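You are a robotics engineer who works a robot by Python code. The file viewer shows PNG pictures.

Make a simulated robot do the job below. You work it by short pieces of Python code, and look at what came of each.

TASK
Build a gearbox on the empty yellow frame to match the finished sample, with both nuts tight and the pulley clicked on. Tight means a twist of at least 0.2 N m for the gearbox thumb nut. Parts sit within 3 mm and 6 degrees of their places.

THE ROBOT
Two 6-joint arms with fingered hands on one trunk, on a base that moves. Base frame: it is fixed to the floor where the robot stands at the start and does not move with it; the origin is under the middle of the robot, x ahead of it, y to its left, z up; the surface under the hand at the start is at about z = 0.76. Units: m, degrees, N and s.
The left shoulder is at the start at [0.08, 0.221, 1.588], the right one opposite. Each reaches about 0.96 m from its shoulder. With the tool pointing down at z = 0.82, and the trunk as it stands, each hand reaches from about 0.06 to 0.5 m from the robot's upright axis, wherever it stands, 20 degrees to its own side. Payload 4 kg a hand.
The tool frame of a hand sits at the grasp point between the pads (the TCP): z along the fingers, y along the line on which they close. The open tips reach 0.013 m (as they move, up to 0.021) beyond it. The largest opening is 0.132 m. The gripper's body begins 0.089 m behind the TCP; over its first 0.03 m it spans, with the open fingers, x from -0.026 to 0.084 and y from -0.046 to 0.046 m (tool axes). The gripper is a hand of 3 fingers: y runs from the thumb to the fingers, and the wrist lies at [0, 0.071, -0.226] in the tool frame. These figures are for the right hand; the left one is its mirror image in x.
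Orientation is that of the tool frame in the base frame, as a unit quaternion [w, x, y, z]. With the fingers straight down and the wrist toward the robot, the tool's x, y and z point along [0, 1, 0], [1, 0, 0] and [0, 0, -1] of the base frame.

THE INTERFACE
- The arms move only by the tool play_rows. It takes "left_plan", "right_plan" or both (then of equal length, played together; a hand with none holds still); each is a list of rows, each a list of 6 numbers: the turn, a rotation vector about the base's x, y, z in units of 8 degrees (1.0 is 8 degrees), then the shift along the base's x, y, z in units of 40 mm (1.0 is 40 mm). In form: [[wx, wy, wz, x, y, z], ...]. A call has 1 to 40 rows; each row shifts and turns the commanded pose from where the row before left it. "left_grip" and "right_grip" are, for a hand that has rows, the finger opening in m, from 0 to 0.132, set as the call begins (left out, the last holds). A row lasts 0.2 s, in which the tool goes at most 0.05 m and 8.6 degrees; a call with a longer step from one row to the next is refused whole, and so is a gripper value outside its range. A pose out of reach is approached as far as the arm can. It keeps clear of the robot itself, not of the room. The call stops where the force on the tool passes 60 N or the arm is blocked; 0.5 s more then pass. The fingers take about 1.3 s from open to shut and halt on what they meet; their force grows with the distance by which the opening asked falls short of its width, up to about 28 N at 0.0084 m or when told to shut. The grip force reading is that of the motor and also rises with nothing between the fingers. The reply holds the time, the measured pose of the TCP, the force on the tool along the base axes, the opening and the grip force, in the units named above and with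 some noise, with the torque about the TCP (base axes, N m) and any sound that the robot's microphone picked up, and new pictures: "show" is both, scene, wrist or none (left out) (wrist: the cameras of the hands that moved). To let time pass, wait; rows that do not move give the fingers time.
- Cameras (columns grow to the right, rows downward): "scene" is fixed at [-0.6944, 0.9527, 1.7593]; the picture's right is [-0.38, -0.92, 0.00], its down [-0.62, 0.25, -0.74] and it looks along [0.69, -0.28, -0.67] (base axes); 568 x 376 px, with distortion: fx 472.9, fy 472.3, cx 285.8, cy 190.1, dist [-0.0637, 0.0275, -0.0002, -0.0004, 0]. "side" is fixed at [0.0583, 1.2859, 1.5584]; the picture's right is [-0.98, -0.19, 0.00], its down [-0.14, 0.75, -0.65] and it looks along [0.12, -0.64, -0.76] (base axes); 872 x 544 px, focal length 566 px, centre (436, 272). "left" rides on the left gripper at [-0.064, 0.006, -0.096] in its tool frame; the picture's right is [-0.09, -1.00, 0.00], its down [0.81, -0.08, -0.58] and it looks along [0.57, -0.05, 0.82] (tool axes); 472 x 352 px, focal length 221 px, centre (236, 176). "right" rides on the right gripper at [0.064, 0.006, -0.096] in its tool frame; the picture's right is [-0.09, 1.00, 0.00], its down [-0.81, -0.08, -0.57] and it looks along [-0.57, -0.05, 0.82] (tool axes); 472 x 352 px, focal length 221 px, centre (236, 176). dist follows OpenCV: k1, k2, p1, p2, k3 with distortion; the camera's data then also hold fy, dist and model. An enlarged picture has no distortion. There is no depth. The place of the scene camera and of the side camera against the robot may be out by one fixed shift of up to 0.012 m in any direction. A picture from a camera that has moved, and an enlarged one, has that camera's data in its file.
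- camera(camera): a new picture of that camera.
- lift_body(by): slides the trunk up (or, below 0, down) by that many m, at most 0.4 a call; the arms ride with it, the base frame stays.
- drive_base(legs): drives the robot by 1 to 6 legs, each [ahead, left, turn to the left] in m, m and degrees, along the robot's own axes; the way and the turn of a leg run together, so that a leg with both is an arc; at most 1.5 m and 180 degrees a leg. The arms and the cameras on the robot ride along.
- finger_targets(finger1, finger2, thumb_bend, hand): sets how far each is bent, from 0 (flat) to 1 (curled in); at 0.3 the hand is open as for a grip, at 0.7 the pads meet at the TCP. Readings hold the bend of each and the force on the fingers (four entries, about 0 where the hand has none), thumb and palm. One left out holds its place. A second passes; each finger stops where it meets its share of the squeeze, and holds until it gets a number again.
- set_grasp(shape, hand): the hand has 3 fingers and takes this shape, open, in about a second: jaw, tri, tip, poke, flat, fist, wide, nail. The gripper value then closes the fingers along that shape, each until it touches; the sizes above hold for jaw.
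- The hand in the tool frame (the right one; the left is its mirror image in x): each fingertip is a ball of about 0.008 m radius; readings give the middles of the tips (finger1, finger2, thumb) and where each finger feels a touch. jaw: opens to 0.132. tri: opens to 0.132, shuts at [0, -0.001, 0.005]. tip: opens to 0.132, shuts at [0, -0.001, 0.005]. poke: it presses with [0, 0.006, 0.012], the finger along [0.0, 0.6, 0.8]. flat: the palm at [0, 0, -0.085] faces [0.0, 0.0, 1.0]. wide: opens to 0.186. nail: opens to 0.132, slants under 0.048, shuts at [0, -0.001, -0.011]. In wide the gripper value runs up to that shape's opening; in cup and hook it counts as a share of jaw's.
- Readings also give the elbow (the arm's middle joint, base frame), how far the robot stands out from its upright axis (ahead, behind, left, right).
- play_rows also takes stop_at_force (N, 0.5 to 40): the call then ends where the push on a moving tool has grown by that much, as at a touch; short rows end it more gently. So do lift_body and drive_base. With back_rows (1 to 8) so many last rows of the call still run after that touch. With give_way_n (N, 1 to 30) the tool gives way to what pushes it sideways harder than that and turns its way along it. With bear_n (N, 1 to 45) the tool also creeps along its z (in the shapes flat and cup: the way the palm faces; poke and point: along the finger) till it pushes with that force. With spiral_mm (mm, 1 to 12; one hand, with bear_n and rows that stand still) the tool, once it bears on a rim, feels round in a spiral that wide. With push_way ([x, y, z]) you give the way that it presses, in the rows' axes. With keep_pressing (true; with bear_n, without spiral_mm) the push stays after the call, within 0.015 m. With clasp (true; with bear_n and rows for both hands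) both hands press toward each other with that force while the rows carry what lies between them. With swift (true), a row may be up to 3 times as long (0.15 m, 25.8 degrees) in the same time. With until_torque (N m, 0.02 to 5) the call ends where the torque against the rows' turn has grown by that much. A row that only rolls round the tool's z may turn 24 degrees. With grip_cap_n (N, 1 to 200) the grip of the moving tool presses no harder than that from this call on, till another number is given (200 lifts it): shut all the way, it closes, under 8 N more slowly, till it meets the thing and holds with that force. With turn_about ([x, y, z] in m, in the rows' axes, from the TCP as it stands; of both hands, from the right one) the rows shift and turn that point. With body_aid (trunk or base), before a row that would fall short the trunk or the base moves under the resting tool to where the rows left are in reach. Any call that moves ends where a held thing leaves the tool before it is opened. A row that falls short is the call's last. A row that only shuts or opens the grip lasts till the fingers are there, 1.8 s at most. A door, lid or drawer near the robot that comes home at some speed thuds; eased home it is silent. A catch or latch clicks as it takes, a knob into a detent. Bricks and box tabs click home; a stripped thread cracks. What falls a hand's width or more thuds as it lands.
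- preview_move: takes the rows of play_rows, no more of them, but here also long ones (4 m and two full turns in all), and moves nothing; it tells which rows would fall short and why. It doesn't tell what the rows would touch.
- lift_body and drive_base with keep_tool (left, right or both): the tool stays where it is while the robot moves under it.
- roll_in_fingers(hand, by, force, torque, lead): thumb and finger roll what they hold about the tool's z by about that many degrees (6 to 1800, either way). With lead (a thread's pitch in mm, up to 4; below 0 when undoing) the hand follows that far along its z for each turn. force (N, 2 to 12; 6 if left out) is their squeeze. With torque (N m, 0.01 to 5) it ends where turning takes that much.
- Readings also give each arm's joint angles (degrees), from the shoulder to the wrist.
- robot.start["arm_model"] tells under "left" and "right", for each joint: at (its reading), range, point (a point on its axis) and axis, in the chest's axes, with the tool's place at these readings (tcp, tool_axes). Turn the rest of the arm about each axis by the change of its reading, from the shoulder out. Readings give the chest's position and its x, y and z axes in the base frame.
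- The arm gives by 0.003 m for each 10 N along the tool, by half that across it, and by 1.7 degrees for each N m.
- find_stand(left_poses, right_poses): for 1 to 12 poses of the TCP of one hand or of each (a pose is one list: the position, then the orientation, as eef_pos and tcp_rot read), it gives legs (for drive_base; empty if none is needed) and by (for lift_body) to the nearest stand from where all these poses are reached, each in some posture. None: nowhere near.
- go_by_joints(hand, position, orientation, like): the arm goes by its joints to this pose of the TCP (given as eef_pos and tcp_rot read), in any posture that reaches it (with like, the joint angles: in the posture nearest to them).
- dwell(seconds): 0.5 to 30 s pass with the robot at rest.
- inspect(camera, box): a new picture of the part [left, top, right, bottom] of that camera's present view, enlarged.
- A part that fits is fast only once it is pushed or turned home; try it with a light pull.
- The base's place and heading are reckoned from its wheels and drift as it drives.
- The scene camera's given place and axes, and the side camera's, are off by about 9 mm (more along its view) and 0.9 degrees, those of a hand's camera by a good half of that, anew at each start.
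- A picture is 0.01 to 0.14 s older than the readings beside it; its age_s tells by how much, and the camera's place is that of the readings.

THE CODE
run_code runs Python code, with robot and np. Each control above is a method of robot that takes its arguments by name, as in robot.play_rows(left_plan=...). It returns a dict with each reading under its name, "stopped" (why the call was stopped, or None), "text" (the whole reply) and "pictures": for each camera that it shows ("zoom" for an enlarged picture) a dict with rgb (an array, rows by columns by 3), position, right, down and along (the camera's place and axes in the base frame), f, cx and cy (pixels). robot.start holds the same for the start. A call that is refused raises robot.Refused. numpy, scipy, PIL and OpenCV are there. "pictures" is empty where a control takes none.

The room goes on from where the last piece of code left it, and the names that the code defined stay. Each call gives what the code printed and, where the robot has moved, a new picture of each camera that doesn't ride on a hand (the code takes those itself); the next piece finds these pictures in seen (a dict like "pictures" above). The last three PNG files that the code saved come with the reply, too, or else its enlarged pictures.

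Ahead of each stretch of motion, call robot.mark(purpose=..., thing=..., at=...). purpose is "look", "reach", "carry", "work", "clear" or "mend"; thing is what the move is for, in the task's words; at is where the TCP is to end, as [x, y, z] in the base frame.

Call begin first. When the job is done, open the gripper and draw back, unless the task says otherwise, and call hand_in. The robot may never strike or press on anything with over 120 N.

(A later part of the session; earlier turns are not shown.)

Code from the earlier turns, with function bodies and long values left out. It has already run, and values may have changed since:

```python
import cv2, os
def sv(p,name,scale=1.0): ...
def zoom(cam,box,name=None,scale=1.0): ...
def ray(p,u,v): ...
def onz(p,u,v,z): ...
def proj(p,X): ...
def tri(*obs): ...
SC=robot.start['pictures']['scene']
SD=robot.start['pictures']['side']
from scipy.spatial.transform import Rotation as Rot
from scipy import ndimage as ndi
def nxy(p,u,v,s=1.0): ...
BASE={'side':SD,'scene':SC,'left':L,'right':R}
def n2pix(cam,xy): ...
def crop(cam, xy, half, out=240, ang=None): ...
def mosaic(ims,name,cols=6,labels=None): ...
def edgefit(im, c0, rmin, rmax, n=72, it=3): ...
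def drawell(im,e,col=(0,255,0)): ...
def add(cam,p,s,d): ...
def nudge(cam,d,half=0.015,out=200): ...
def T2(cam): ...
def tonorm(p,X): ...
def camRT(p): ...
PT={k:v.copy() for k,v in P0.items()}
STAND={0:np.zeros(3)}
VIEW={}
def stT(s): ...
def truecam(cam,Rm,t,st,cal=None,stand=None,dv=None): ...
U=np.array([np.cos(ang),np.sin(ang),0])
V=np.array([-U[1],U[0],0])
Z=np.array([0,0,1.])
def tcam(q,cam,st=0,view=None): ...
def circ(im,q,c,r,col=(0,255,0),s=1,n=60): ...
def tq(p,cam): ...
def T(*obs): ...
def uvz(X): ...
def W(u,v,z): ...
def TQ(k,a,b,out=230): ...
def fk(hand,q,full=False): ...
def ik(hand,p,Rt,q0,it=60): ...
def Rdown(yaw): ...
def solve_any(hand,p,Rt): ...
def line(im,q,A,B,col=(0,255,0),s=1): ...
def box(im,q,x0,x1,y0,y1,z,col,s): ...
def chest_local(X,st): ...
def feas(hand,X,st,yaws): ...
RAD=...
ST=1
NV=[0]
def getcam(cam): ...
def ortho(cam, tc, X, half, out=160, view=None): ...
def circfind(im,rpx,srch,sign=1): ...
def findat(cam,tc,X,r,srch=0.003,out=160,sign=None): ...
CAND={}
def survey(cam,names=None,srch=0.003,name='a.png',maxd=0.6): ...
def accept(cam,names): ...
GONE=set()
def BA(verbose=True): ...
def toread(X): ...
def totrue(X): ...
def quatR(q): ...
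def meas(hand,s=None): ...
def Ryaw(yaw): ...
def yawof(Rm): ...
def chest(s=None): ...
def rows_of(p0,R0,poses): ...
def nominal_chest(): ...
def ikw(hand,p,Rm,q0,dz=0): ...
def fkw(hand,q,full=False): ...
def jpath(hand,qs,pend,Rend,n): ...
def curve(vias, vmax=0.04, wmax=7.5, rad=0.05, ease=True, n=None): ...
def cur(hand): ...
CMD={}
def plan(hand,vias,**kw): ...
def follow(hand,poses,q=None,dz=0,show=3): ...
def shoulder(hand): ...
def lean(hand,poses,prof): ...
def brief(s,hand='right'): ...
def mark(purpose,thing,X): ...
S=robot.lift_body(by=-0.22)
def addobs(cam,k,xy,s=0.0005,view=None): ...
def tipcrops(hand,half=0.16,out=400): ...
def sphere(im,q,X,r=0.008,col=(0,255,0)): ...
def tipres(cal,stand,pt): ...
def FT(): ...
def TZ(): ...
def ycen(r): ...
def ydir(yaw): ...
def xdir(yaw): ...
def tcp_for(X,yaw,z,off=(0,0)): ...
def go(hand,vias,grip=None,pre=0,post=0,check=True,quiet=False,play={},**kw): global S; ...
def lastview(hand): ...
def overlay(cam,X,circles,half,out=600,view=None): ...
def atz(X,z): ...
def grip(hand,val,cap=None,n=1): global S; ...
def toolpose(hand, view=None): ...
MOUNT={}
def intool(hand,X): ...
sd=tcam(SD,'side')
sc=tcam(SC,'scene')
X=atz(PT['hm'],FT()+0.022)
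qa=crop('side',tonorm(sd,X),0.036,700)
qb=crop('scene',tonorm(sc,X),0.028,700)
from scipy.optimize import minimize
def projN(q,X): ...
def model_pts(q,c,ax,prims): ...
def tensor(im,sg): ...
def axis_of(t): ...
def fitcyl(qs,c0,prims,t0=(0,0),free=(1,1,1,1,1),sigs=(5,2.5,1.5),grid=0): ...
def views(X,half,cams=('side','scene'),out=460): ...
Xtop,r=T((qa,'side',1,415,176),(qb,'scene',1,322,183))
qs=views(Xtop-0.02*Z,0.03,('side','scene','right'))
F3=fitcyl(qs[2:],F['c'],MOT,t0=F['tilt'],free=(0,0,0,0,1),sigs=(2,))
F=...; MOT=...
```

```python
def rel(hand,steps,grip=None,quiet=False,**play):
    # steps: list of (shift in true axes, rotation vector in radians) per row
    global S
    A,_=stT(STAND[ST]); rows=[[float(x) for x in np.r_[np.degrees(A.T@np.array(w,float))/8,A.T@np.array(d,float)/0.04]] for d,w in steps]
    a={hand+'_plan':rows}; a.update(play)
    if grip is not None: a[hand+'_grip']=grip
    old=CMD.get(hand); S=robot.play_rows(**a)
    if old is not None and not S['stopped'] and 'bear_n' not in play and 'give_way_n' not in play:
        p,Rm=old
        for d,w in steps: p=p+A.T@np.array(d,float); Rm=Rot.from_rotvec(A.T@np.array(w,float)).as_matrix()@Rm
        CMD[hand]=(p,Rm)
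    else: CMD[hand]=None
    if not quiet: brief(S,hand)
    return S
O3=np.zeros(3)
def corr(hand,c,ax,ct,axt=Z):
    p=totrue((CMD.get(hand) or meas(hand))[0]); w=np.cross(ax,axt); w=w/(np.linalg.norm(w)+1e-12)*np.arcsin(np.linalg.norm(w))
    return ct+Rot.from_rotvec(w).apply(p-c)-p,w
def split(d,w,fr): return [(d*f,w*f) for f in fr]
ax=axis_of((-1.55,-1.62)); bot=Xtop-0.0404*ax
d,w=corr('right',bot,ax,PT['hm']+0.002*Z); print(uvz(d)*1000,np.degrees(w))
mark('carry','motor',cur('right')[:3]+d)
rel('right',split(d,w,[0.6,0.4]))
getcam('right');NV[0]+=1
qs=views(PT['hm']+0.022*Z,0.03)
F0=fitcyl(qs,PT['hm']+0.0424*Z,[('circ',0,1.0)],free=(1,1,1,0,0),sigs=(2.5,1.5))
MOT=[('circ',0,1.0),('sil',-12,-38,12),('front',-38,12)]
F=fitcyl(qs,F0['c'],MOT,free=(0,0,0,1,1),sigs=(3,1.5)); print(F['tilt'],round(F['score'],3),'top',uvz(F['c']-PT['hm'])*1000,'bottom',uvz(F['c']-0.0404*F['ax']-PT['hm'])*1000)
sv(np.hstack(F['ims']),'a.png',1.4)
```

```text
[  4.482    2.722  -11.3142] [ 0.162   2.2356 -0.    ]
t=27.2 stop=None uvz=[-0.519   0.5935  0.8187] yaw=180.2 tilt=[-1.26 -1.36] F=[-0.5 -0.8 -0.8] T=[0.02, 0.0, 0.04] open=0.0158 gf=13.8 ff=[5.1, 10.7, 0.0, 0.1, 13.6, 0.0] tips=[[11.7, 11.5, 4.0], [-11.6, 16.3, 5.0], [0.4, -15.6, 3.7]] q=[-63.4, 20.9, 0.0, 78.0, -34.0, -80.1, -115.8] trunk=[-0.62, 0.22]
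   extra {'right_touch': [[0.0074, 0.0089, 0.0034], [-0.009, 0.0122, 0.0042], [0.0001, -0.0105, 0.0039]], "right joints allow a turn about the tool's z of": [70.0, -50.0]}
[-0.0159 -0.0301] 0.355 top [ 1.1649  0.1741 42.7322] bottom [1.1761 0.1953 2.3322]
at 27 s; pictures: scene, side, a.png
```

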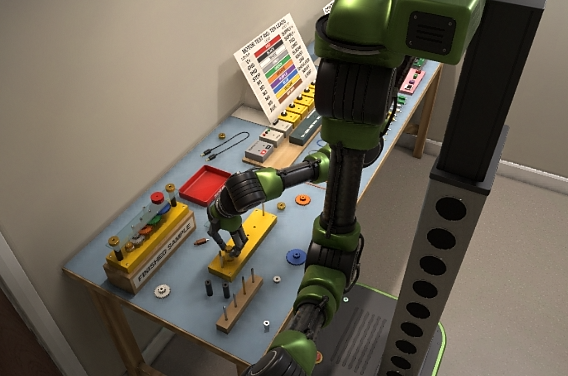

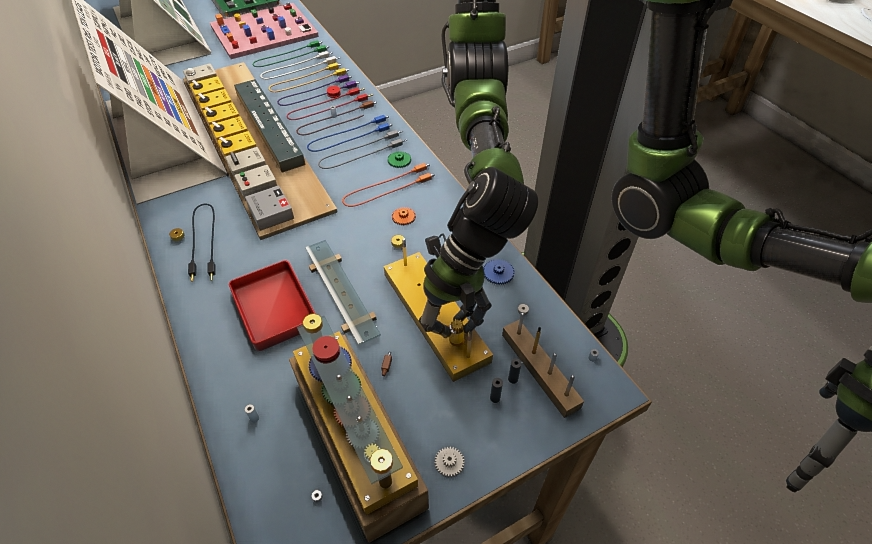

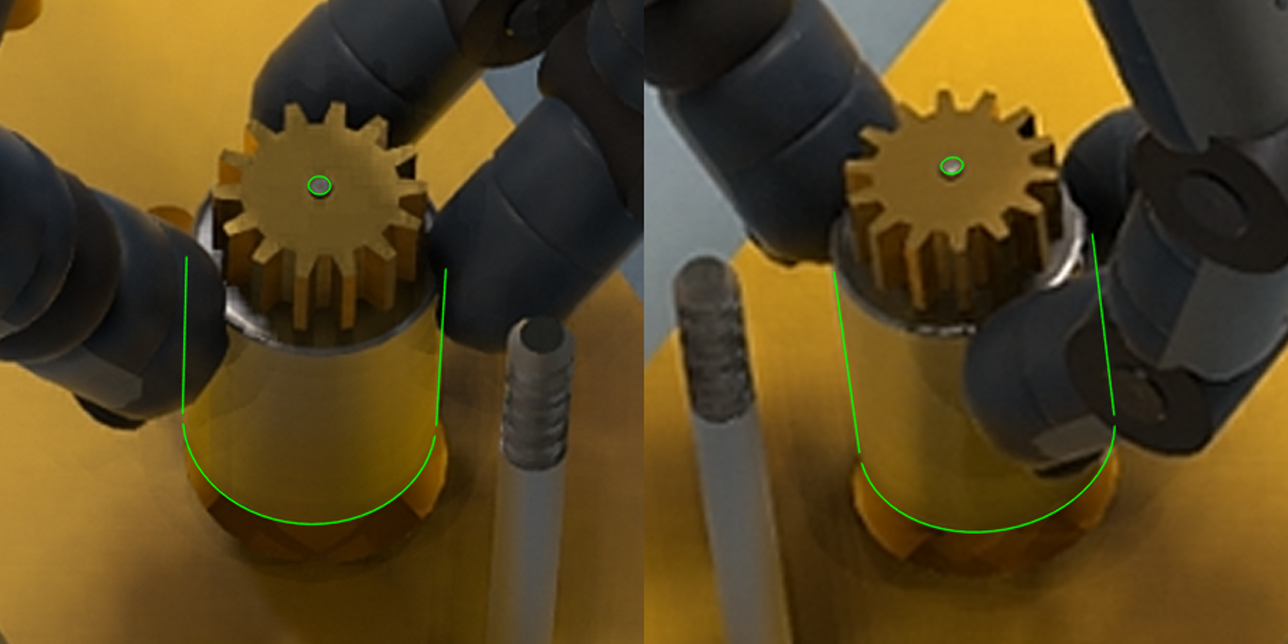

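```python
d0=-0.0009*U-0.0001*V
mark('carry','motor',cur('right')[:3]+d0-0.0185*Z)
rel('right',[(d0-0.0025*Z,O3)]+[(-0.004*Z,O3)]*4,stop_at_force=6)
qs=views(PT['hm']+0.012*Z,0.03)
F0=fitcyl(qs,PT['hm']+0.0242*Z,[('circ',0,1.0)],free=(1,1,1,0,0),sigs=(2.5,1.5)); print(uvz(F0['c']-PT['hm'])*1000)
sv(np.hstack(F0['ims']),'a.png',1.4)
```

```text
t=28.7 stop=None uvz=[-0.521   0.5941  0.8005] yaw=180.2 tilt=[-1.26 -1.36] F=[ 0.4  0.8 -0.9] T=[0.0, -0.03, 0.0] open=0.016 gf=14.2 ff=[5.2, 10.6, 0.0, 0.1, 13.9, 0.0] tips=[[11.7, 11.5, 4.0], [-11.6, 16.3, 5.0], [0.4, -15.6, 3.7]] q=[-63.6, 21.0, 0.0, 74.8, -34.4, -77.6, -113.8] trunk=[-0.62, 0.22]
   extra {'right_touch': [[0.0072, 0.0094, 0.0042], [-0.0091, 0.0117, 0.0043], [0.0006, -0.0106, 0.0045]], "right joints allow a turn about the tool's z of": [80.0, -50.0]}
[-0.1908 -0.4891 24.6527]
at 29 s; pictures: scene, side, a.png
```

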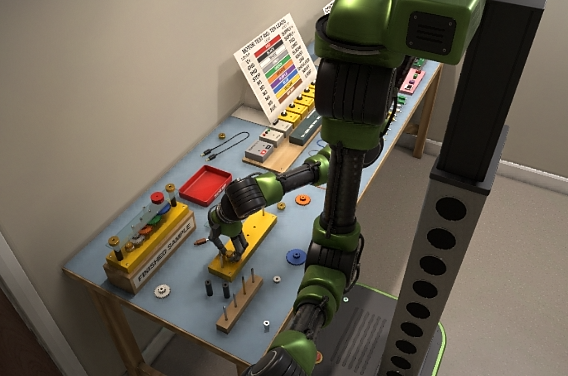

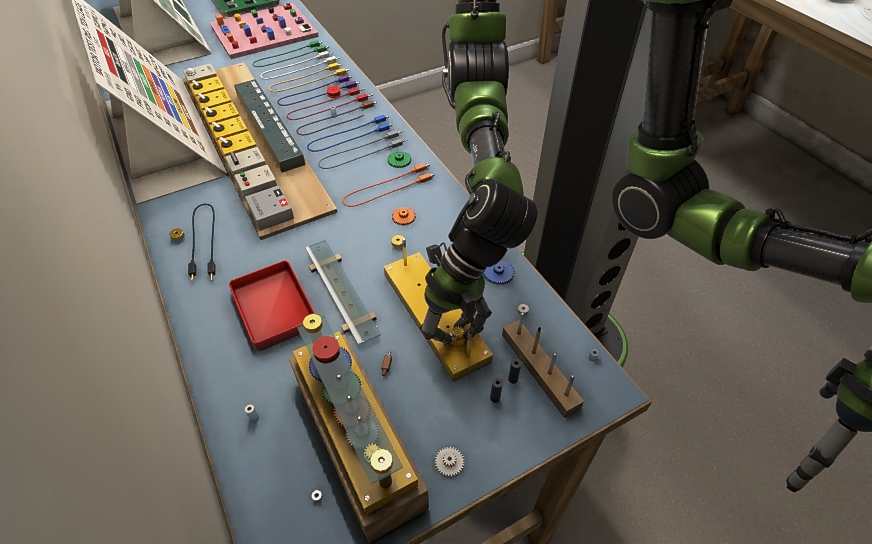

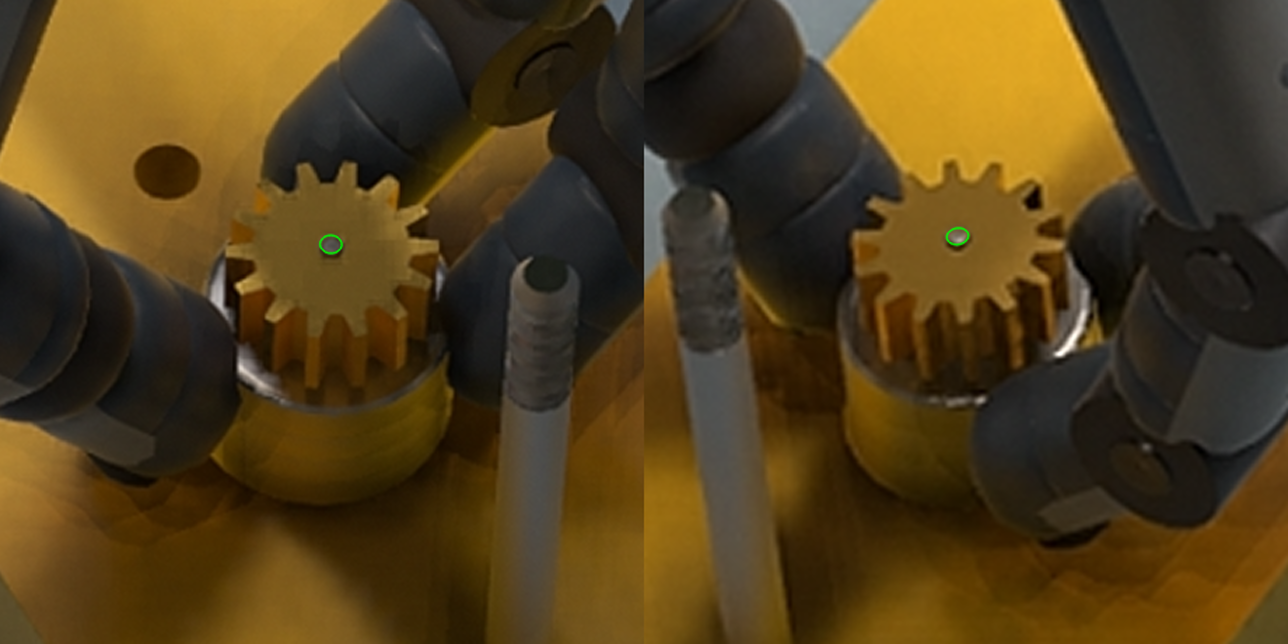

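```python
mark('clear','motor',cur('right')[:3])
grip('right',0.033)
qs=views(PT['hm']+0.012*Z,0.03)
F0=fitcyl(qs,PT['hm']+0.0186*Z,[('circ',0,1.0)],free=(1,1,1,0,0),sigs=(2.5,1.5)); print(uvz(F0['c']-PT['hm'])*1000)
sv(np.hstack(F0['ims']),'a.png',1.4)
```

```text
t=29.9 stop=None uvz=[-0.5206  0.5944  0.8008] yaw=180.2 tilt=[-1.26 -1.36] F=[-0.   0.8 -0.7] T=[-0.03, 0.0, 0.06] open=0.0335 gf=0.1 ff=[0.1, 0.0, 0.0, 0.0, 0.0, 0.0] tips=[[11.7, 23.8, 4.7], [-11.8, 23.7, 4.2], [-0.2, -24.9, 4.1]] q=[-63.5, 20.9, 0.0, 74.9, -34.3, -77.6, -113.9] trunk=[-0.62, 0.22]
   extra {'left_mean force': [0.02, 0.06, -0.18], 'right_mean force': [0.04, 0.04, -0.14], "right joints allow a turn about the tool's z of": [80.0, -50.0]}
[ 0.3681  0.1494 18.7442]
at 30 s; pictures: scene, side, a.png
```

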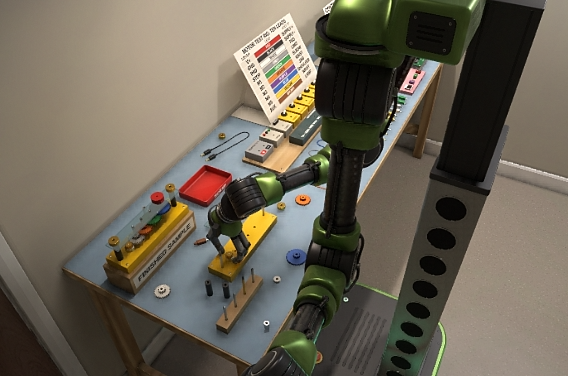

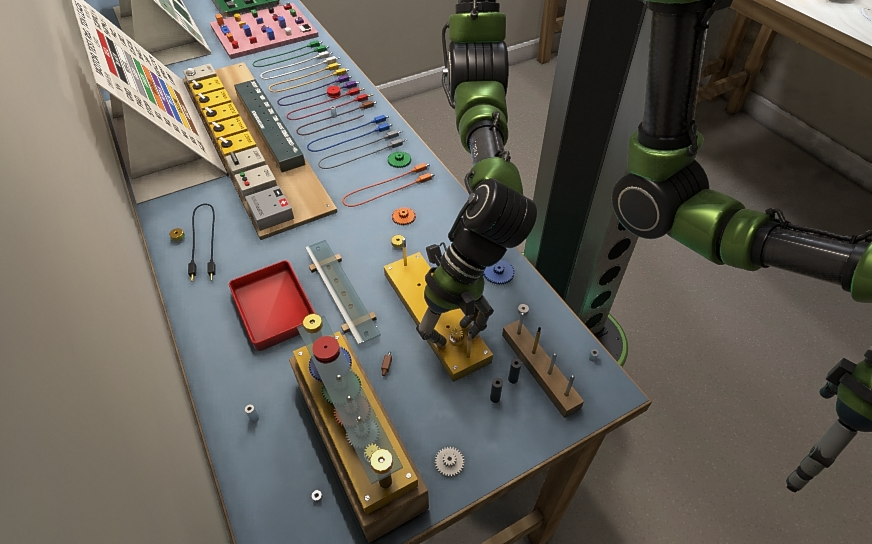

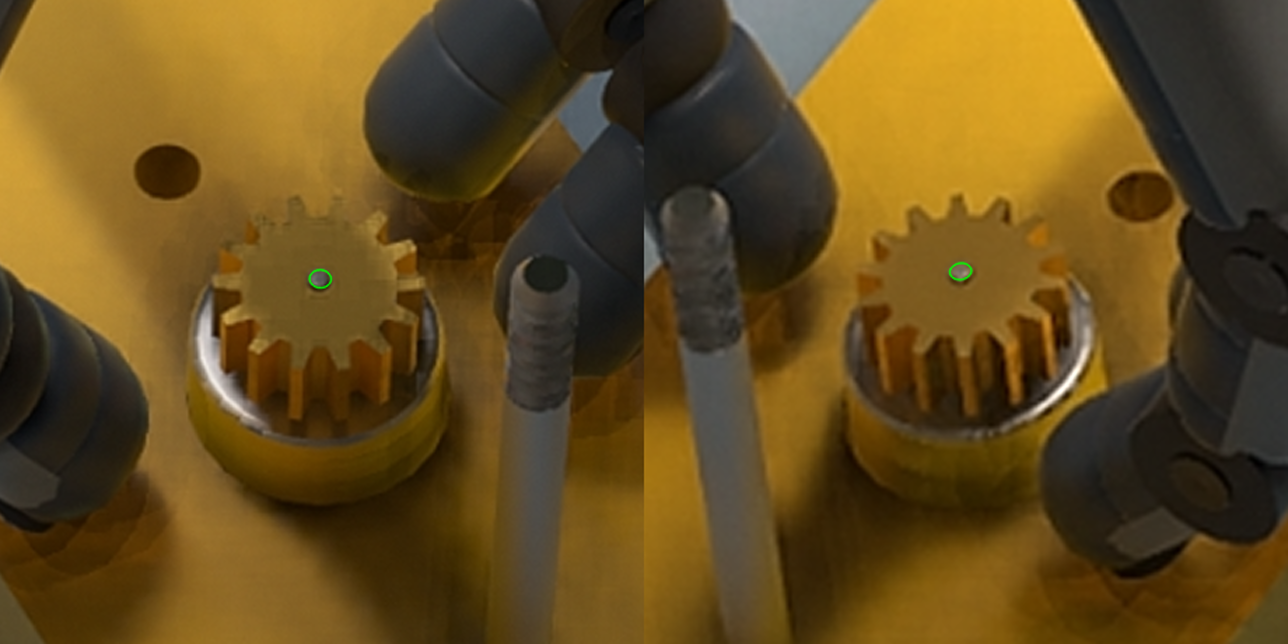

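```python
P0_=cur('right')[:3]
P=tcp_for(PT['s1'],180,0.880)
mark('reach','steel shaft',P)
go('right',[(atz(P0_,0.885),180),(P,180)],rad=0.035,vmax=0.035)
S=robot.set_grasp(shape='tip',hand='right'); brief(S)
survey('right',srch=0.003,name='a.png'); sv(BASE['right'],'b.png',2.5)
```

```text
7 rows; off target mm [ 0.6 -1.6  0.7]
t=31.8 stop=None uvz=[-0.5585  0.4944  0.8807] yaw=179.9 tilt=[0.26 0.25] F=[ 0.   0.4 -0.5] T=[0.0, 0.01, -0.02] open=0.0331 gf=0.0 ff=[0.1, 0.0, 0.0, 0.1, 0.1, 0.0] tips=[[12.4, 23.3, 5.9], [-11.8, 23.7, 4.2], [0.1, -26.2, 4.5]] q=[-76.3, 23.0, 0.0, 84.9, -39.2, -95.2, -111.9] trunk=[-0.62, 0.22]
   extra {"right joints allow a turn about the tool's z of": [30.0, -60.0]}
t=32.7 stop=None uvz=[-0.5585  0.4943  0.8807] yaw=179.9 tilt=[0.21 0.1 ] F=[ 0.4 -0.2 -0.9] T=[0.0, 0.02, -0.05] open=0.1321 gf=0.1 ff=[0.1, 0.0, 0.0, 0.0, 0.0, 0.0] tips=[[11.4, 72.8, 5.9], [-11.7, 71.5, 6.2], [-0.2, -74.0, 5.1]] q=[-76.2, 23.0, 0.0, 84.9, -39.1, -95.2, -111.9] trunk=[-0.62, 0.22]
h1 [-0.41  0.21] 0.92; sp2 [-0.09 -0.19] 0.52; collar [-0.16  0.01] 0.82; pil1 [-0.4  -0.12] 0.76; pil2 [-0.51 -0.15] 0.74; fs3 [-0.33 -0.21] 0.55; fs4 [-0.39 -0.23] 0.47;
at 33 s; pictures: scene, side, a.png, b.png
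```

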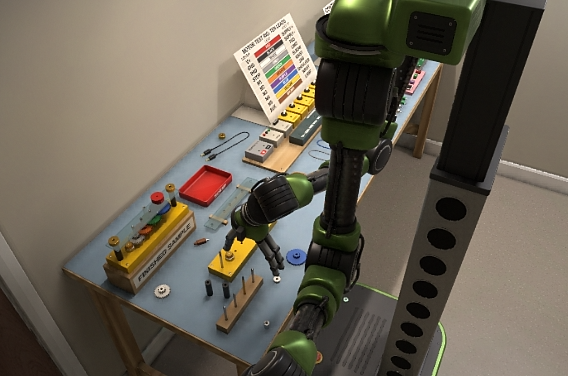

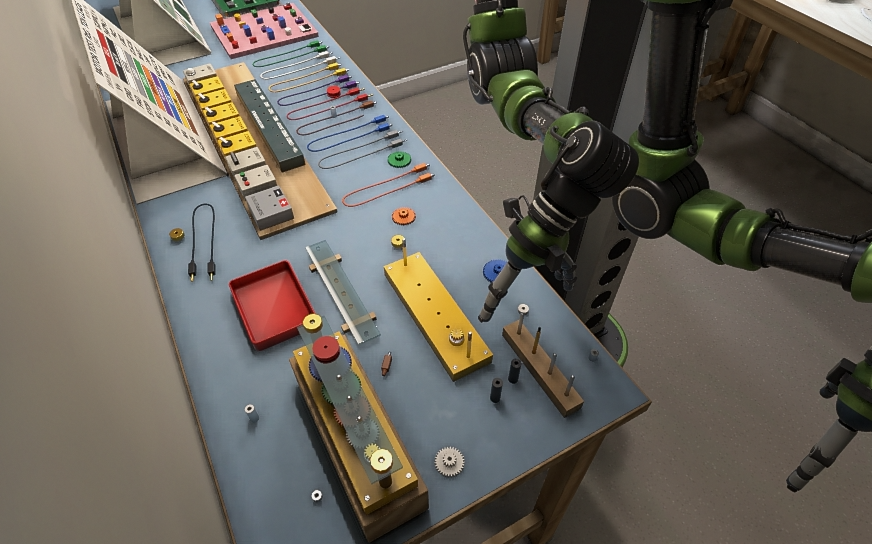

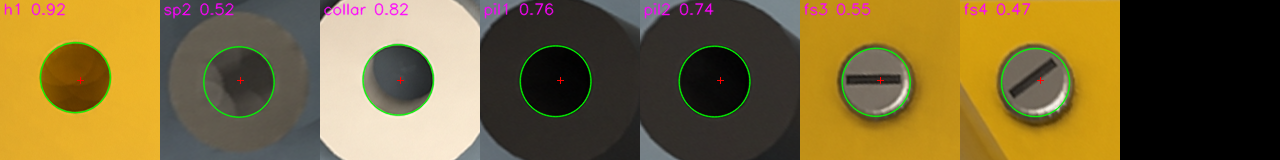

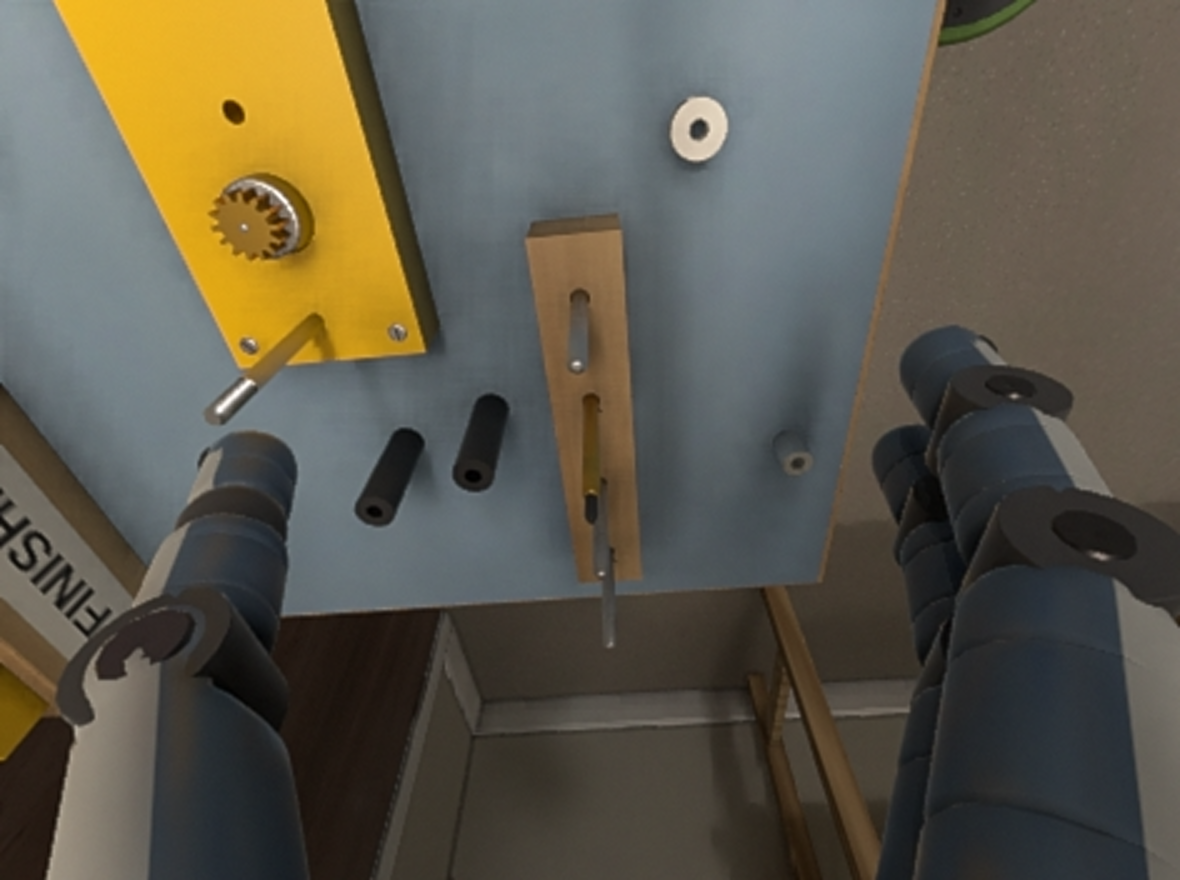

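```python
accept('right',['h1','sp2','collar','pil1','pil2']); BA()
print(uvz(PT['s1']),FT())
P=tcp_for(PT['s1'],180,PT['s1'][2]-0.004,(-0.006,-0.0005))
mark('reach','steel shaft',P)
go('right',[(atz(P,0.865),180),(P,180)],rad=0.01,vmax=0.008,grip=0.02)
RAD.update(s1=-1.3,s2=-1.3,s3=-1.3)
survey('right',['collar','pil1','pil2','sp2','fs3','fs4','s1'],srch=0.003,name='a.png')
def seen_in_tool(hand,X,tcx=None):
    # X was found with the present hand picture: its place in the tool frame does not depend on pose noise
    return intool(hand,X)*1000
c=CAND['right']['s1']; X=PT['s1']+c['off'][0]*U+c['off'][1]*V; print(seen_in_tool('right',X))
qs=views(PT['s1']-0.01*Z,0.03,('side','scene','right')); sv(np.hstack([q['rgb'] for q in qs]),'b.png')
```

```text
rms 0.37 []
left [0.34 0.25 0.03] [-3.4 -0.4 -1.3] +- [1.4 1.2 1. ]
right [0.38 0.24 0.07] [ 0.4 -5.4  0. ] +- [0.4 0.4 0.7]
stand 1 [ 1.6 -1.5] 0.07
h1 [-0.4937  0.5914  0.7867] in readings [0.1405 0.7587 0.7867]
[-0.5592  0.4962  0.8384] 0.7866826170269233
8 rows; off target mm [-0.2 -2.   0.3]
t=35.0 stop=None uvz=[-0.5534  0.4937  0.8347] yaw=179.9 tilt=[0.21 0.1 ] F=[-0.1  0.2  0.1] T=[-0.03, 0.03, -0.01] open=0.0228 gf=0.1 ff=[0.1, 0.1, 0.0, 0.0, 0.1, 0.0] tips=[[12.3, 19.1, 4.6], [-11.9, 18.6, 5.3], [0.4, -18.9, 3.8]] q=[-76.1, 21.2, 0.0, 79.8, -38.9, -89.7, -107.7] trunk=[-0.62, 0.22]
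   extra {"right joints allow a turn about the tool's z of": [40.0, -60.0]}
collar [1.04 0.63] 0.8; pil1 [-0.    1.24] 0.7; fs3 [0.61 1.14] 0.44; fs4 [0.63 1.4 ] 0.37; s1 [2.2  0.74] 0.33; 
[-4.506  -2.3652 -2.6729]
at 35 s; pictures: scene, side, a.png, b.png
```

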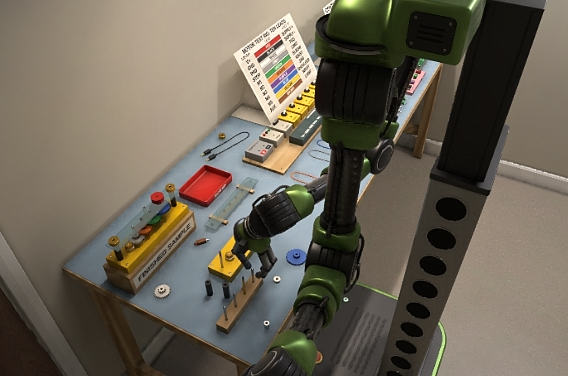

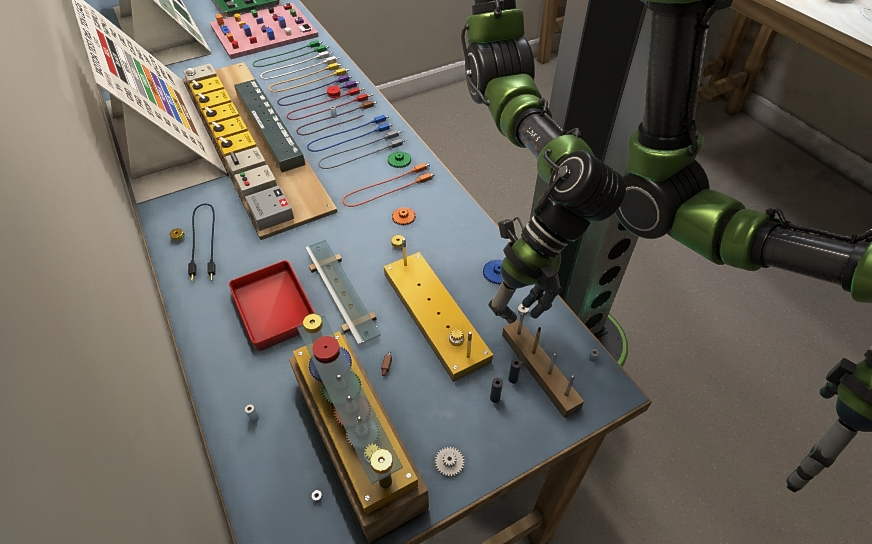

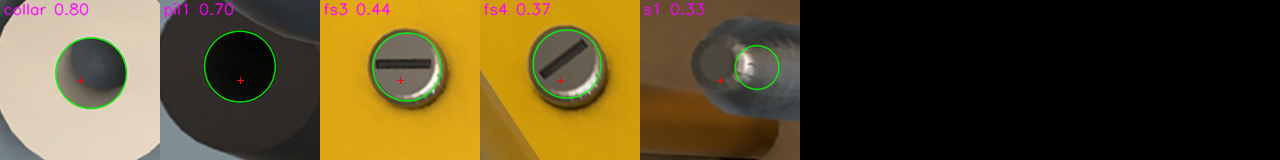

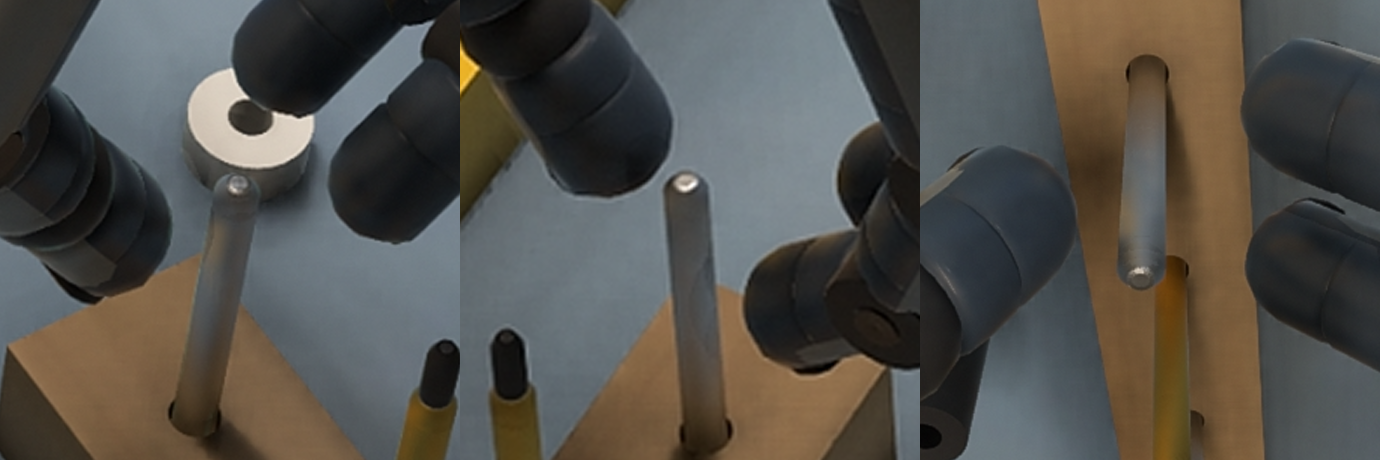

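```python
def truetool(hand,view=None):
    view=view or lastview(hand); p,Rt=toolpose(hand); dv=VIEW.get(view,np.zeros(6)); A,b=stT(STAND[ST])
    Rd=A@Rot.from_rotvec(dv[:3]).as_matrix()@A.T; c=totrue(BASE[hand]['position'])
    return c+A@dv[3:]+Rd@(p-c),Rd@Rt
accept('right',['collar','pil1']); addobs('right','s1',tonorm(getcam('right'),PT['s1']-0.00045*U+0.0011*V),0.001); BA(False)
p,Rt=truetool('right'); print(Rt.T@(PT['s1']-p)*1000, 'true-cmd',uvz(p-totrue(CMD['right'][0]))*1000)
d=tcp_for(PT['s1'],180,p[2],(-0.006,-0.0003))-p; print(uvz(d)*1000)
mark('reach','steel shaft',p+d)
rel('right',[(d,O3)])
grip('right',0.0,8,n=1)
getcam('right');NV[0]+=1
qs=views(PT['s1']-0.02*Z,0.035,('side','scene','right')); sv(np.hstack([q['rgb'] for q in qs]),'b.png')
```

```text
[-5.9617 -2.5164 -3.9331] true-cmd [ 0.0104 -1.6197  0.5486]
[0.0237 2.192  0.    ]
t=35.8 stop=None uvz=[-0.5524  0.4966  0.835 ] yaw=179.9 tilt=[0.21 0.1 ] F=[-0.3  0.4  0. ] T=[0.02, 0.0, 0.01] open=0.0199 gf=0.0 ff=[0.1, 0.0, 0.0, 0.1, 0.1, 0.0] tips=[[12.3, 18.2, 4.4], [-11.9, 18.6, 5.3], [-0.1, -19.3, 3.7]] q=[-75.7, 21.2, 0.0, 79.8, -38.8, -89.5, -107.9] trunk=[-0.62, 0.22]
   extra {"right joints allow a turn about the tool's z of": [40.0, -60.0]}
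t=37.2 stop=None uvz=[-0.5525  0.4964  0.835 ] yaw=179.9 tilt=[0.21 0.1 ] F=[ 0.2 -0.7  0.1] T=[-0.01, 0.0, -0.01] open=0.0008 gf=7.5 ff=[0.0, 4.5, 0.0, 0.1, 4.7, 0.0] tips=[[11.7, 4.2, 2.7], [-11.4, 7.9, 4.2], [0.2, -7.0, 3.0]] q=[-75.8, 21.2, 0.0, 79.8, -38.8, -89.5, -107.9] trunk=[-0.62, 0.22]
   extra {'left_mean force': [0.05, -0.1, -0.02], 'right_mean force': [-0.09, -0.15, 0.09], 'right_touch': [None, [-0.0073, 0.003, 0.0046], [-0.0037, -0.0025, 0.0026]], "right joints allow a turn about the tool's z of": [40.0, -60.0]}
at 37 s; pictures: scene, side, b.png
```

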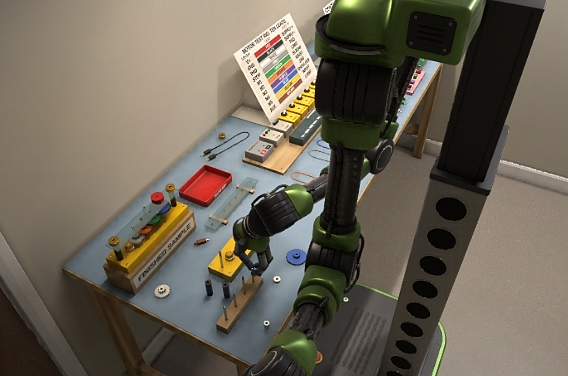

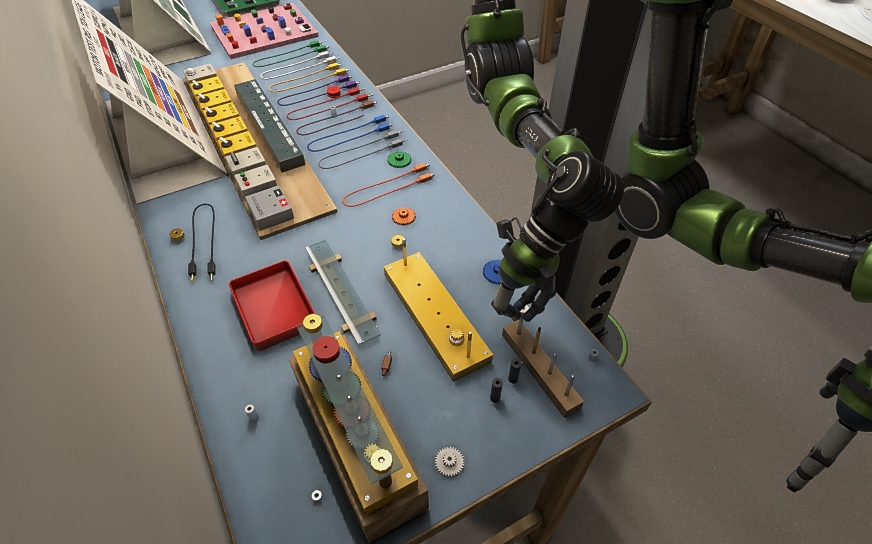

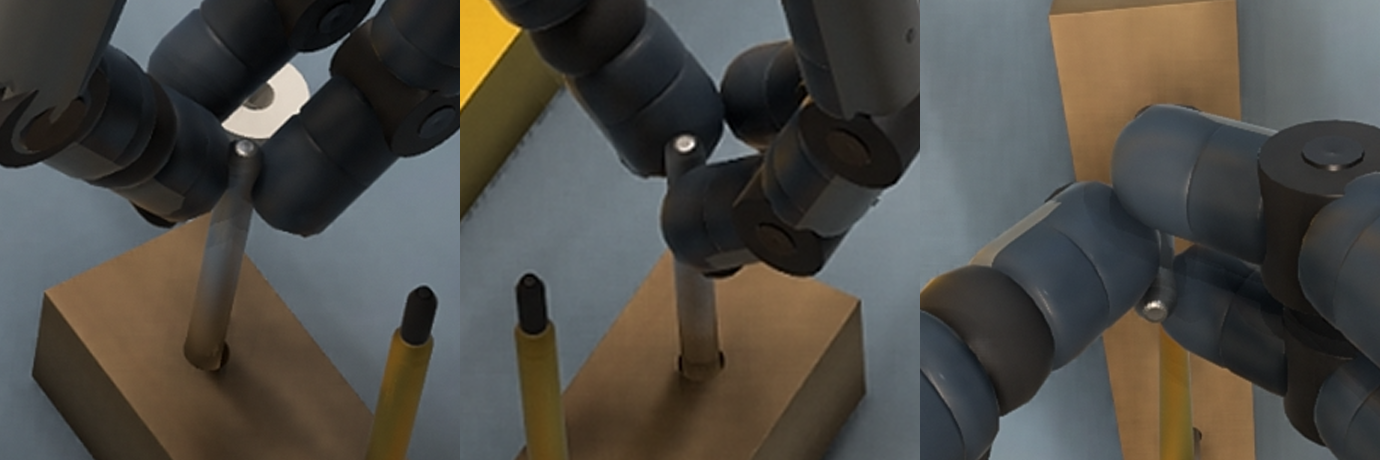

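```python
GONE.add('s1')
mark('carry','steel shaft',cur('right')[:3]+0.03*Z)
rel('right',[(0.004*Z,O3),(0.007*Z,O3),(0.009*Z,O3),(0.010*Z,O3)])
getcam('right');NV[0]+=1
qs=views(PT['s1']-0.008*Z,0.042,('side','scene','right')); sv(np.hstack([q['rgb'] for q in qs]),'b.png')
```

```text
t=38.4 stop=None uvz=[-0.5529  0.4972  0.8651] yaw=179.9 tilt=[0.06 0.15] F=[-0.   0.1  0.9] T=[0.0, 0.01, 0.05] open=0.0003 gf=8.4 ff=[0.0, 4.8, 0.0, 0.1, 5.4, 0.0] tips=[[11.7, 4.2, 2.7], [-11.4, 7.9, 4.2], [0.2, -7.0, 3.0]] q=[-75.8, 21.9, 0.0, 83.8, -38.9, -93.2, -110.8] trunk=[-0.62, 0.22]
   extra {'right_touch': [None, [-0.0079, 0.0039, 0.0044], [-0.0024, -0.0015, 0.0032]], "right joints allow a turn about the tool's z of": [40.0, -60.0]}
at 38 s; pictures: scene, side, b.png
```

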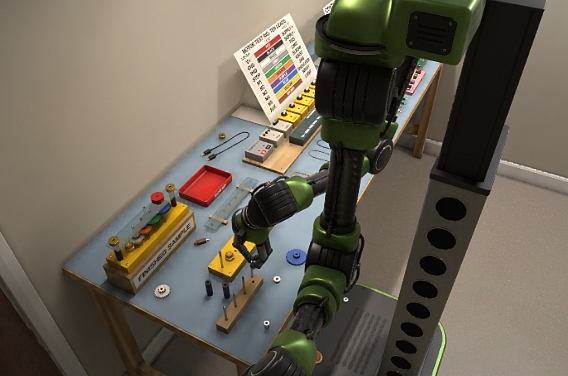

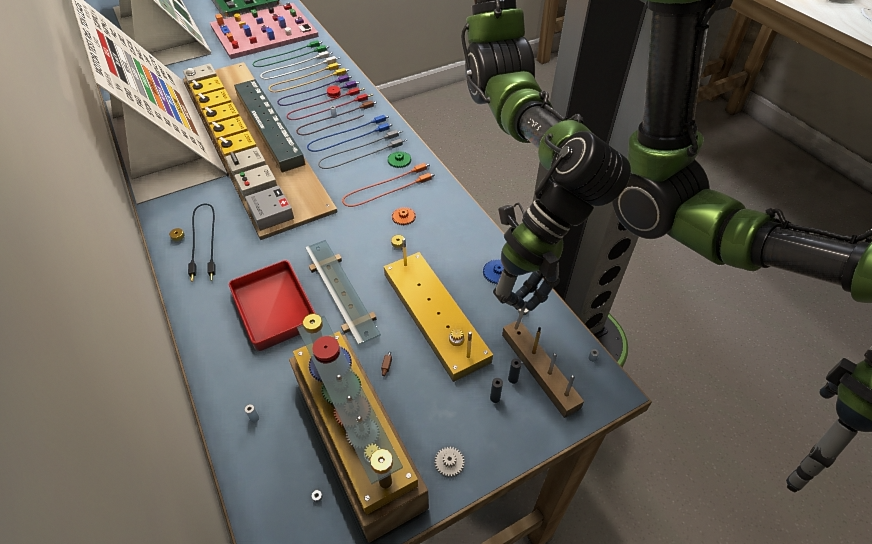

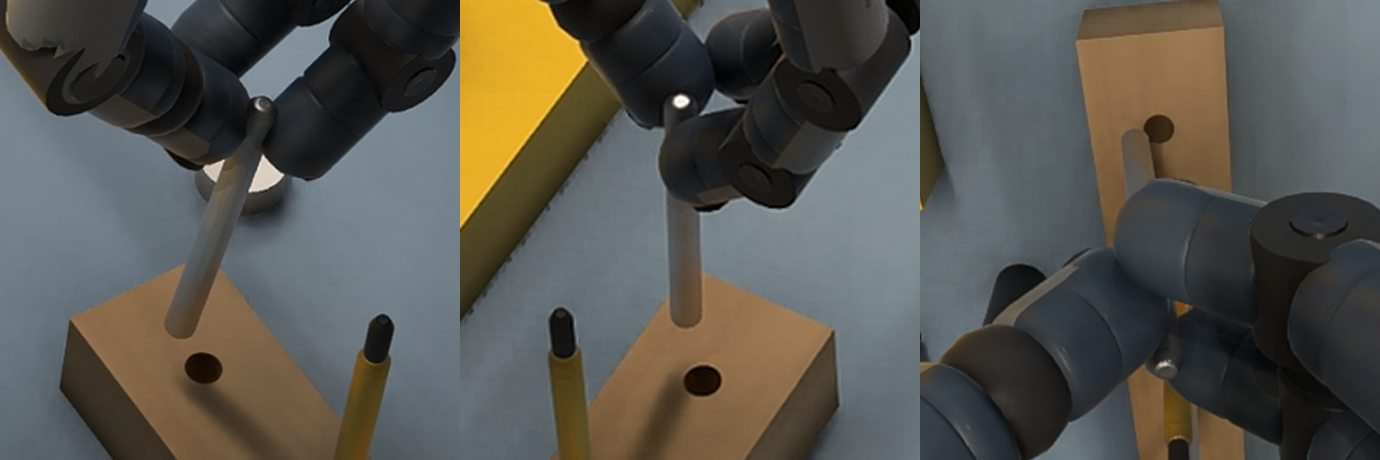

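```python
top,r=tri((qs[0],261,102),(qs[1],220,101)); b,r2=tri((qs[0],180,325),(qs[1],226,314)); ax=(top-b)/np.linalg.norm(top-b); print(r,r2,np.linalg.norm(top-b),np.degrees([ax@U,ax@V]),uvz(top-PT['s1']))
t0=np.degrees([ax@U,ax@V])
for L_ in(70,71,72,73,74):
    SH=[('sil',-25,-L_,3),('front',-L_,3)]
    F=fitcyl(qs[:2],top,SH,t0=t0,free=(0,0,0,1,1),sigs=(2,1.2)); print(L_,F['tilt'],F['score'])
sv(np.hstack(F['ims']),'a.png',1.5)
```

```text
[0.0003, 0.0003] [0.0001, 0.0001] 0.07025535738582593 [-3.4199 -4.6469] [-0.0008 -0.0009  0.0305]
70 [-3.3032 -4.604 ] 0.6418240842237386
71 [-3.3727 -4.5791] 0.6364697350161901
72 [-3.3647 -4.5895] 0.6003963062934969
73 [-3.3286 -4.6091] 0.5800729495156827
74 [-3.353  -4.5763] 0.5683106549543326
at 38 s; pictures: a.png
```

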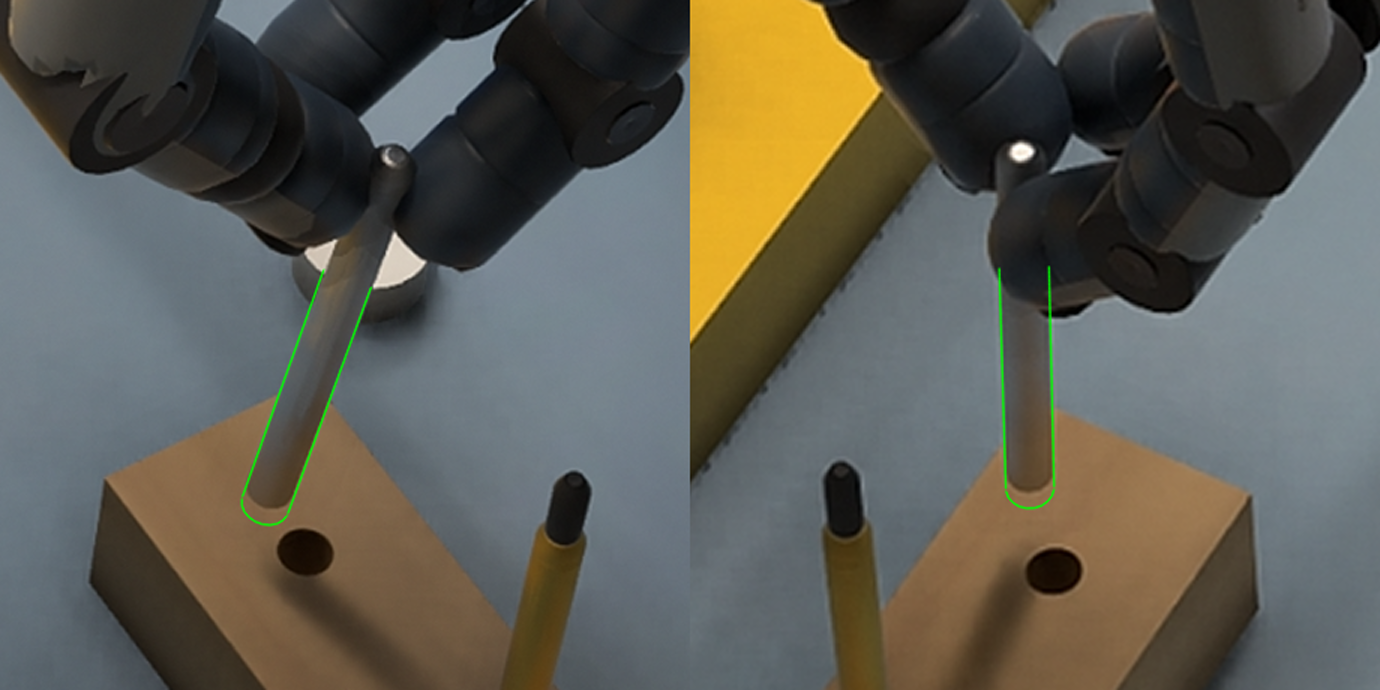

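```python
def carry(hand,c,ax,vias,dyaw=0,grip=None,rightby=0.8,quiet=False,check=True,play={},**kw):
    # c: a point of the held part now, ax: its axis now; vias: (point, yaw change) for c
    global S
    p0,R0=CMD.get(hand) or meas(hand); A,b=stT(STAND[ST]); pt=totrue(p0)
    cv=curve([np.r_[c,0]]+[np.r_[v[0],v[1]] for v in vias],**kw); n=len(cv)
    w=np.cross(ax,Z); w=w/(np.linalg.norm(w)+1e-12)*np.arcsin(np.linalg.norm(w)); poses=[]
    for i,x in enumerate(cv):
        Rd=Rot.from_rotvec(np.radians(x[3])*Z).as_matrix()@Rot.from_rotvec(w*min(1,(i+1)/n/rightby)).as_matrix()
        poses.append((toread(x[:3]+Rd@(pt-c)),A.T@Rd@A@R0))
    rows=rows_of(p0,R0,poses)
    if check:
        t=robot.preview_move(**{hand+'_plan':rows})['text']
        if not t.startswith('every row'): print(t); follow(hand,poses); raise Exception('not in reach')
    a={hand+'_plan':rows}; a.update(play)
    if grip is not None: a[hand+'_grip']=grip
    S=robot.play_rows(**a); CMD[hand]=poses[-1] if not S['stopped'] else None
    if not quiet: print(len(rows),'rows; off target mm',(uvz(meas(hand)[0]-poses[-1][0])*1000).round(1)); brief(S,hand)
def fitshaft(bot,Ln=0.073,Lc=70.3,t0=(0,0),grid=2.5,ref=None,name='a.png',top=True):
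    qs=views(bot+Ln/2*Z,0.040,out=600)
    prims=[('sil',Ln*1000-Lc,Ln*1000-(25 if top else 35),3),('front',Ln*1000-Lc,3)]
    F=fitcyl(qs,bot,prims,t0=t0,grid=grid,sigs=(4,2,1.2))
    if top: F=fitcyl(qs,F['c'],prims+[('circ',Ln*1000,1.4)],t0=F['tilt'],sigs=(2,1.2))
    print('bottom',(uvz(F['c']-ref)*1000).round(2),'tilt',F['tilt'].round(2),'score',round(F['score'],2)); sv(np.hstack(F['ims']),name); return F
ax=axis_of((-3.35,-4.59)); bot=top-0.073*ax
tg=PT['h3']+0.005*Z
mark('carry','steel shaft',cur('right')[:3]+tg-bot)
carry('right',bot,ax,[(atz(bot,FT()+0.022),0),(tg+0.017*Z,0),(tg,0)],rad=0.015,vmax=0.025)
F=fitshaft(tg,ref=PT['h3'])
```

```text
9 rows; off target mm [ 0.1 -1.7 -1.9]
t=40.6 stop=None uvz=[-0.4218  0.5916  0.8575] yaw=180.3 tilt=[-3.07 -4.23] F=[ 0.2 -0.2  0.5] T=[0.0, 0.01, 0.03] open=0.0006 gf=8.1 ff=[0.1, 5.5, 0.0, 0.1, 6.1, 0.0] tips=[[11.7, 4.2, 2.7], [-11.4, 7.9, 4.2], [0.2, -7.0, 3.0]] q=[-56.0, 8.7, 0.0, 102.0, -27.5, -86.9, -127.2] trunk=[-0.62, 0.22]
   extra {'right_touch': [None, [-0.0081, 0.0024, 0.0037], [-0.0045, -0.0025, 0.0037]], "right joints allow a turn about the tool's z of": [50.0, -40.0]}
bottom [ 0.39 -0.38  3.64] tilt [0.12 0.24] score 0.76
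at 41 s; pictures: scene, side, a.png
```

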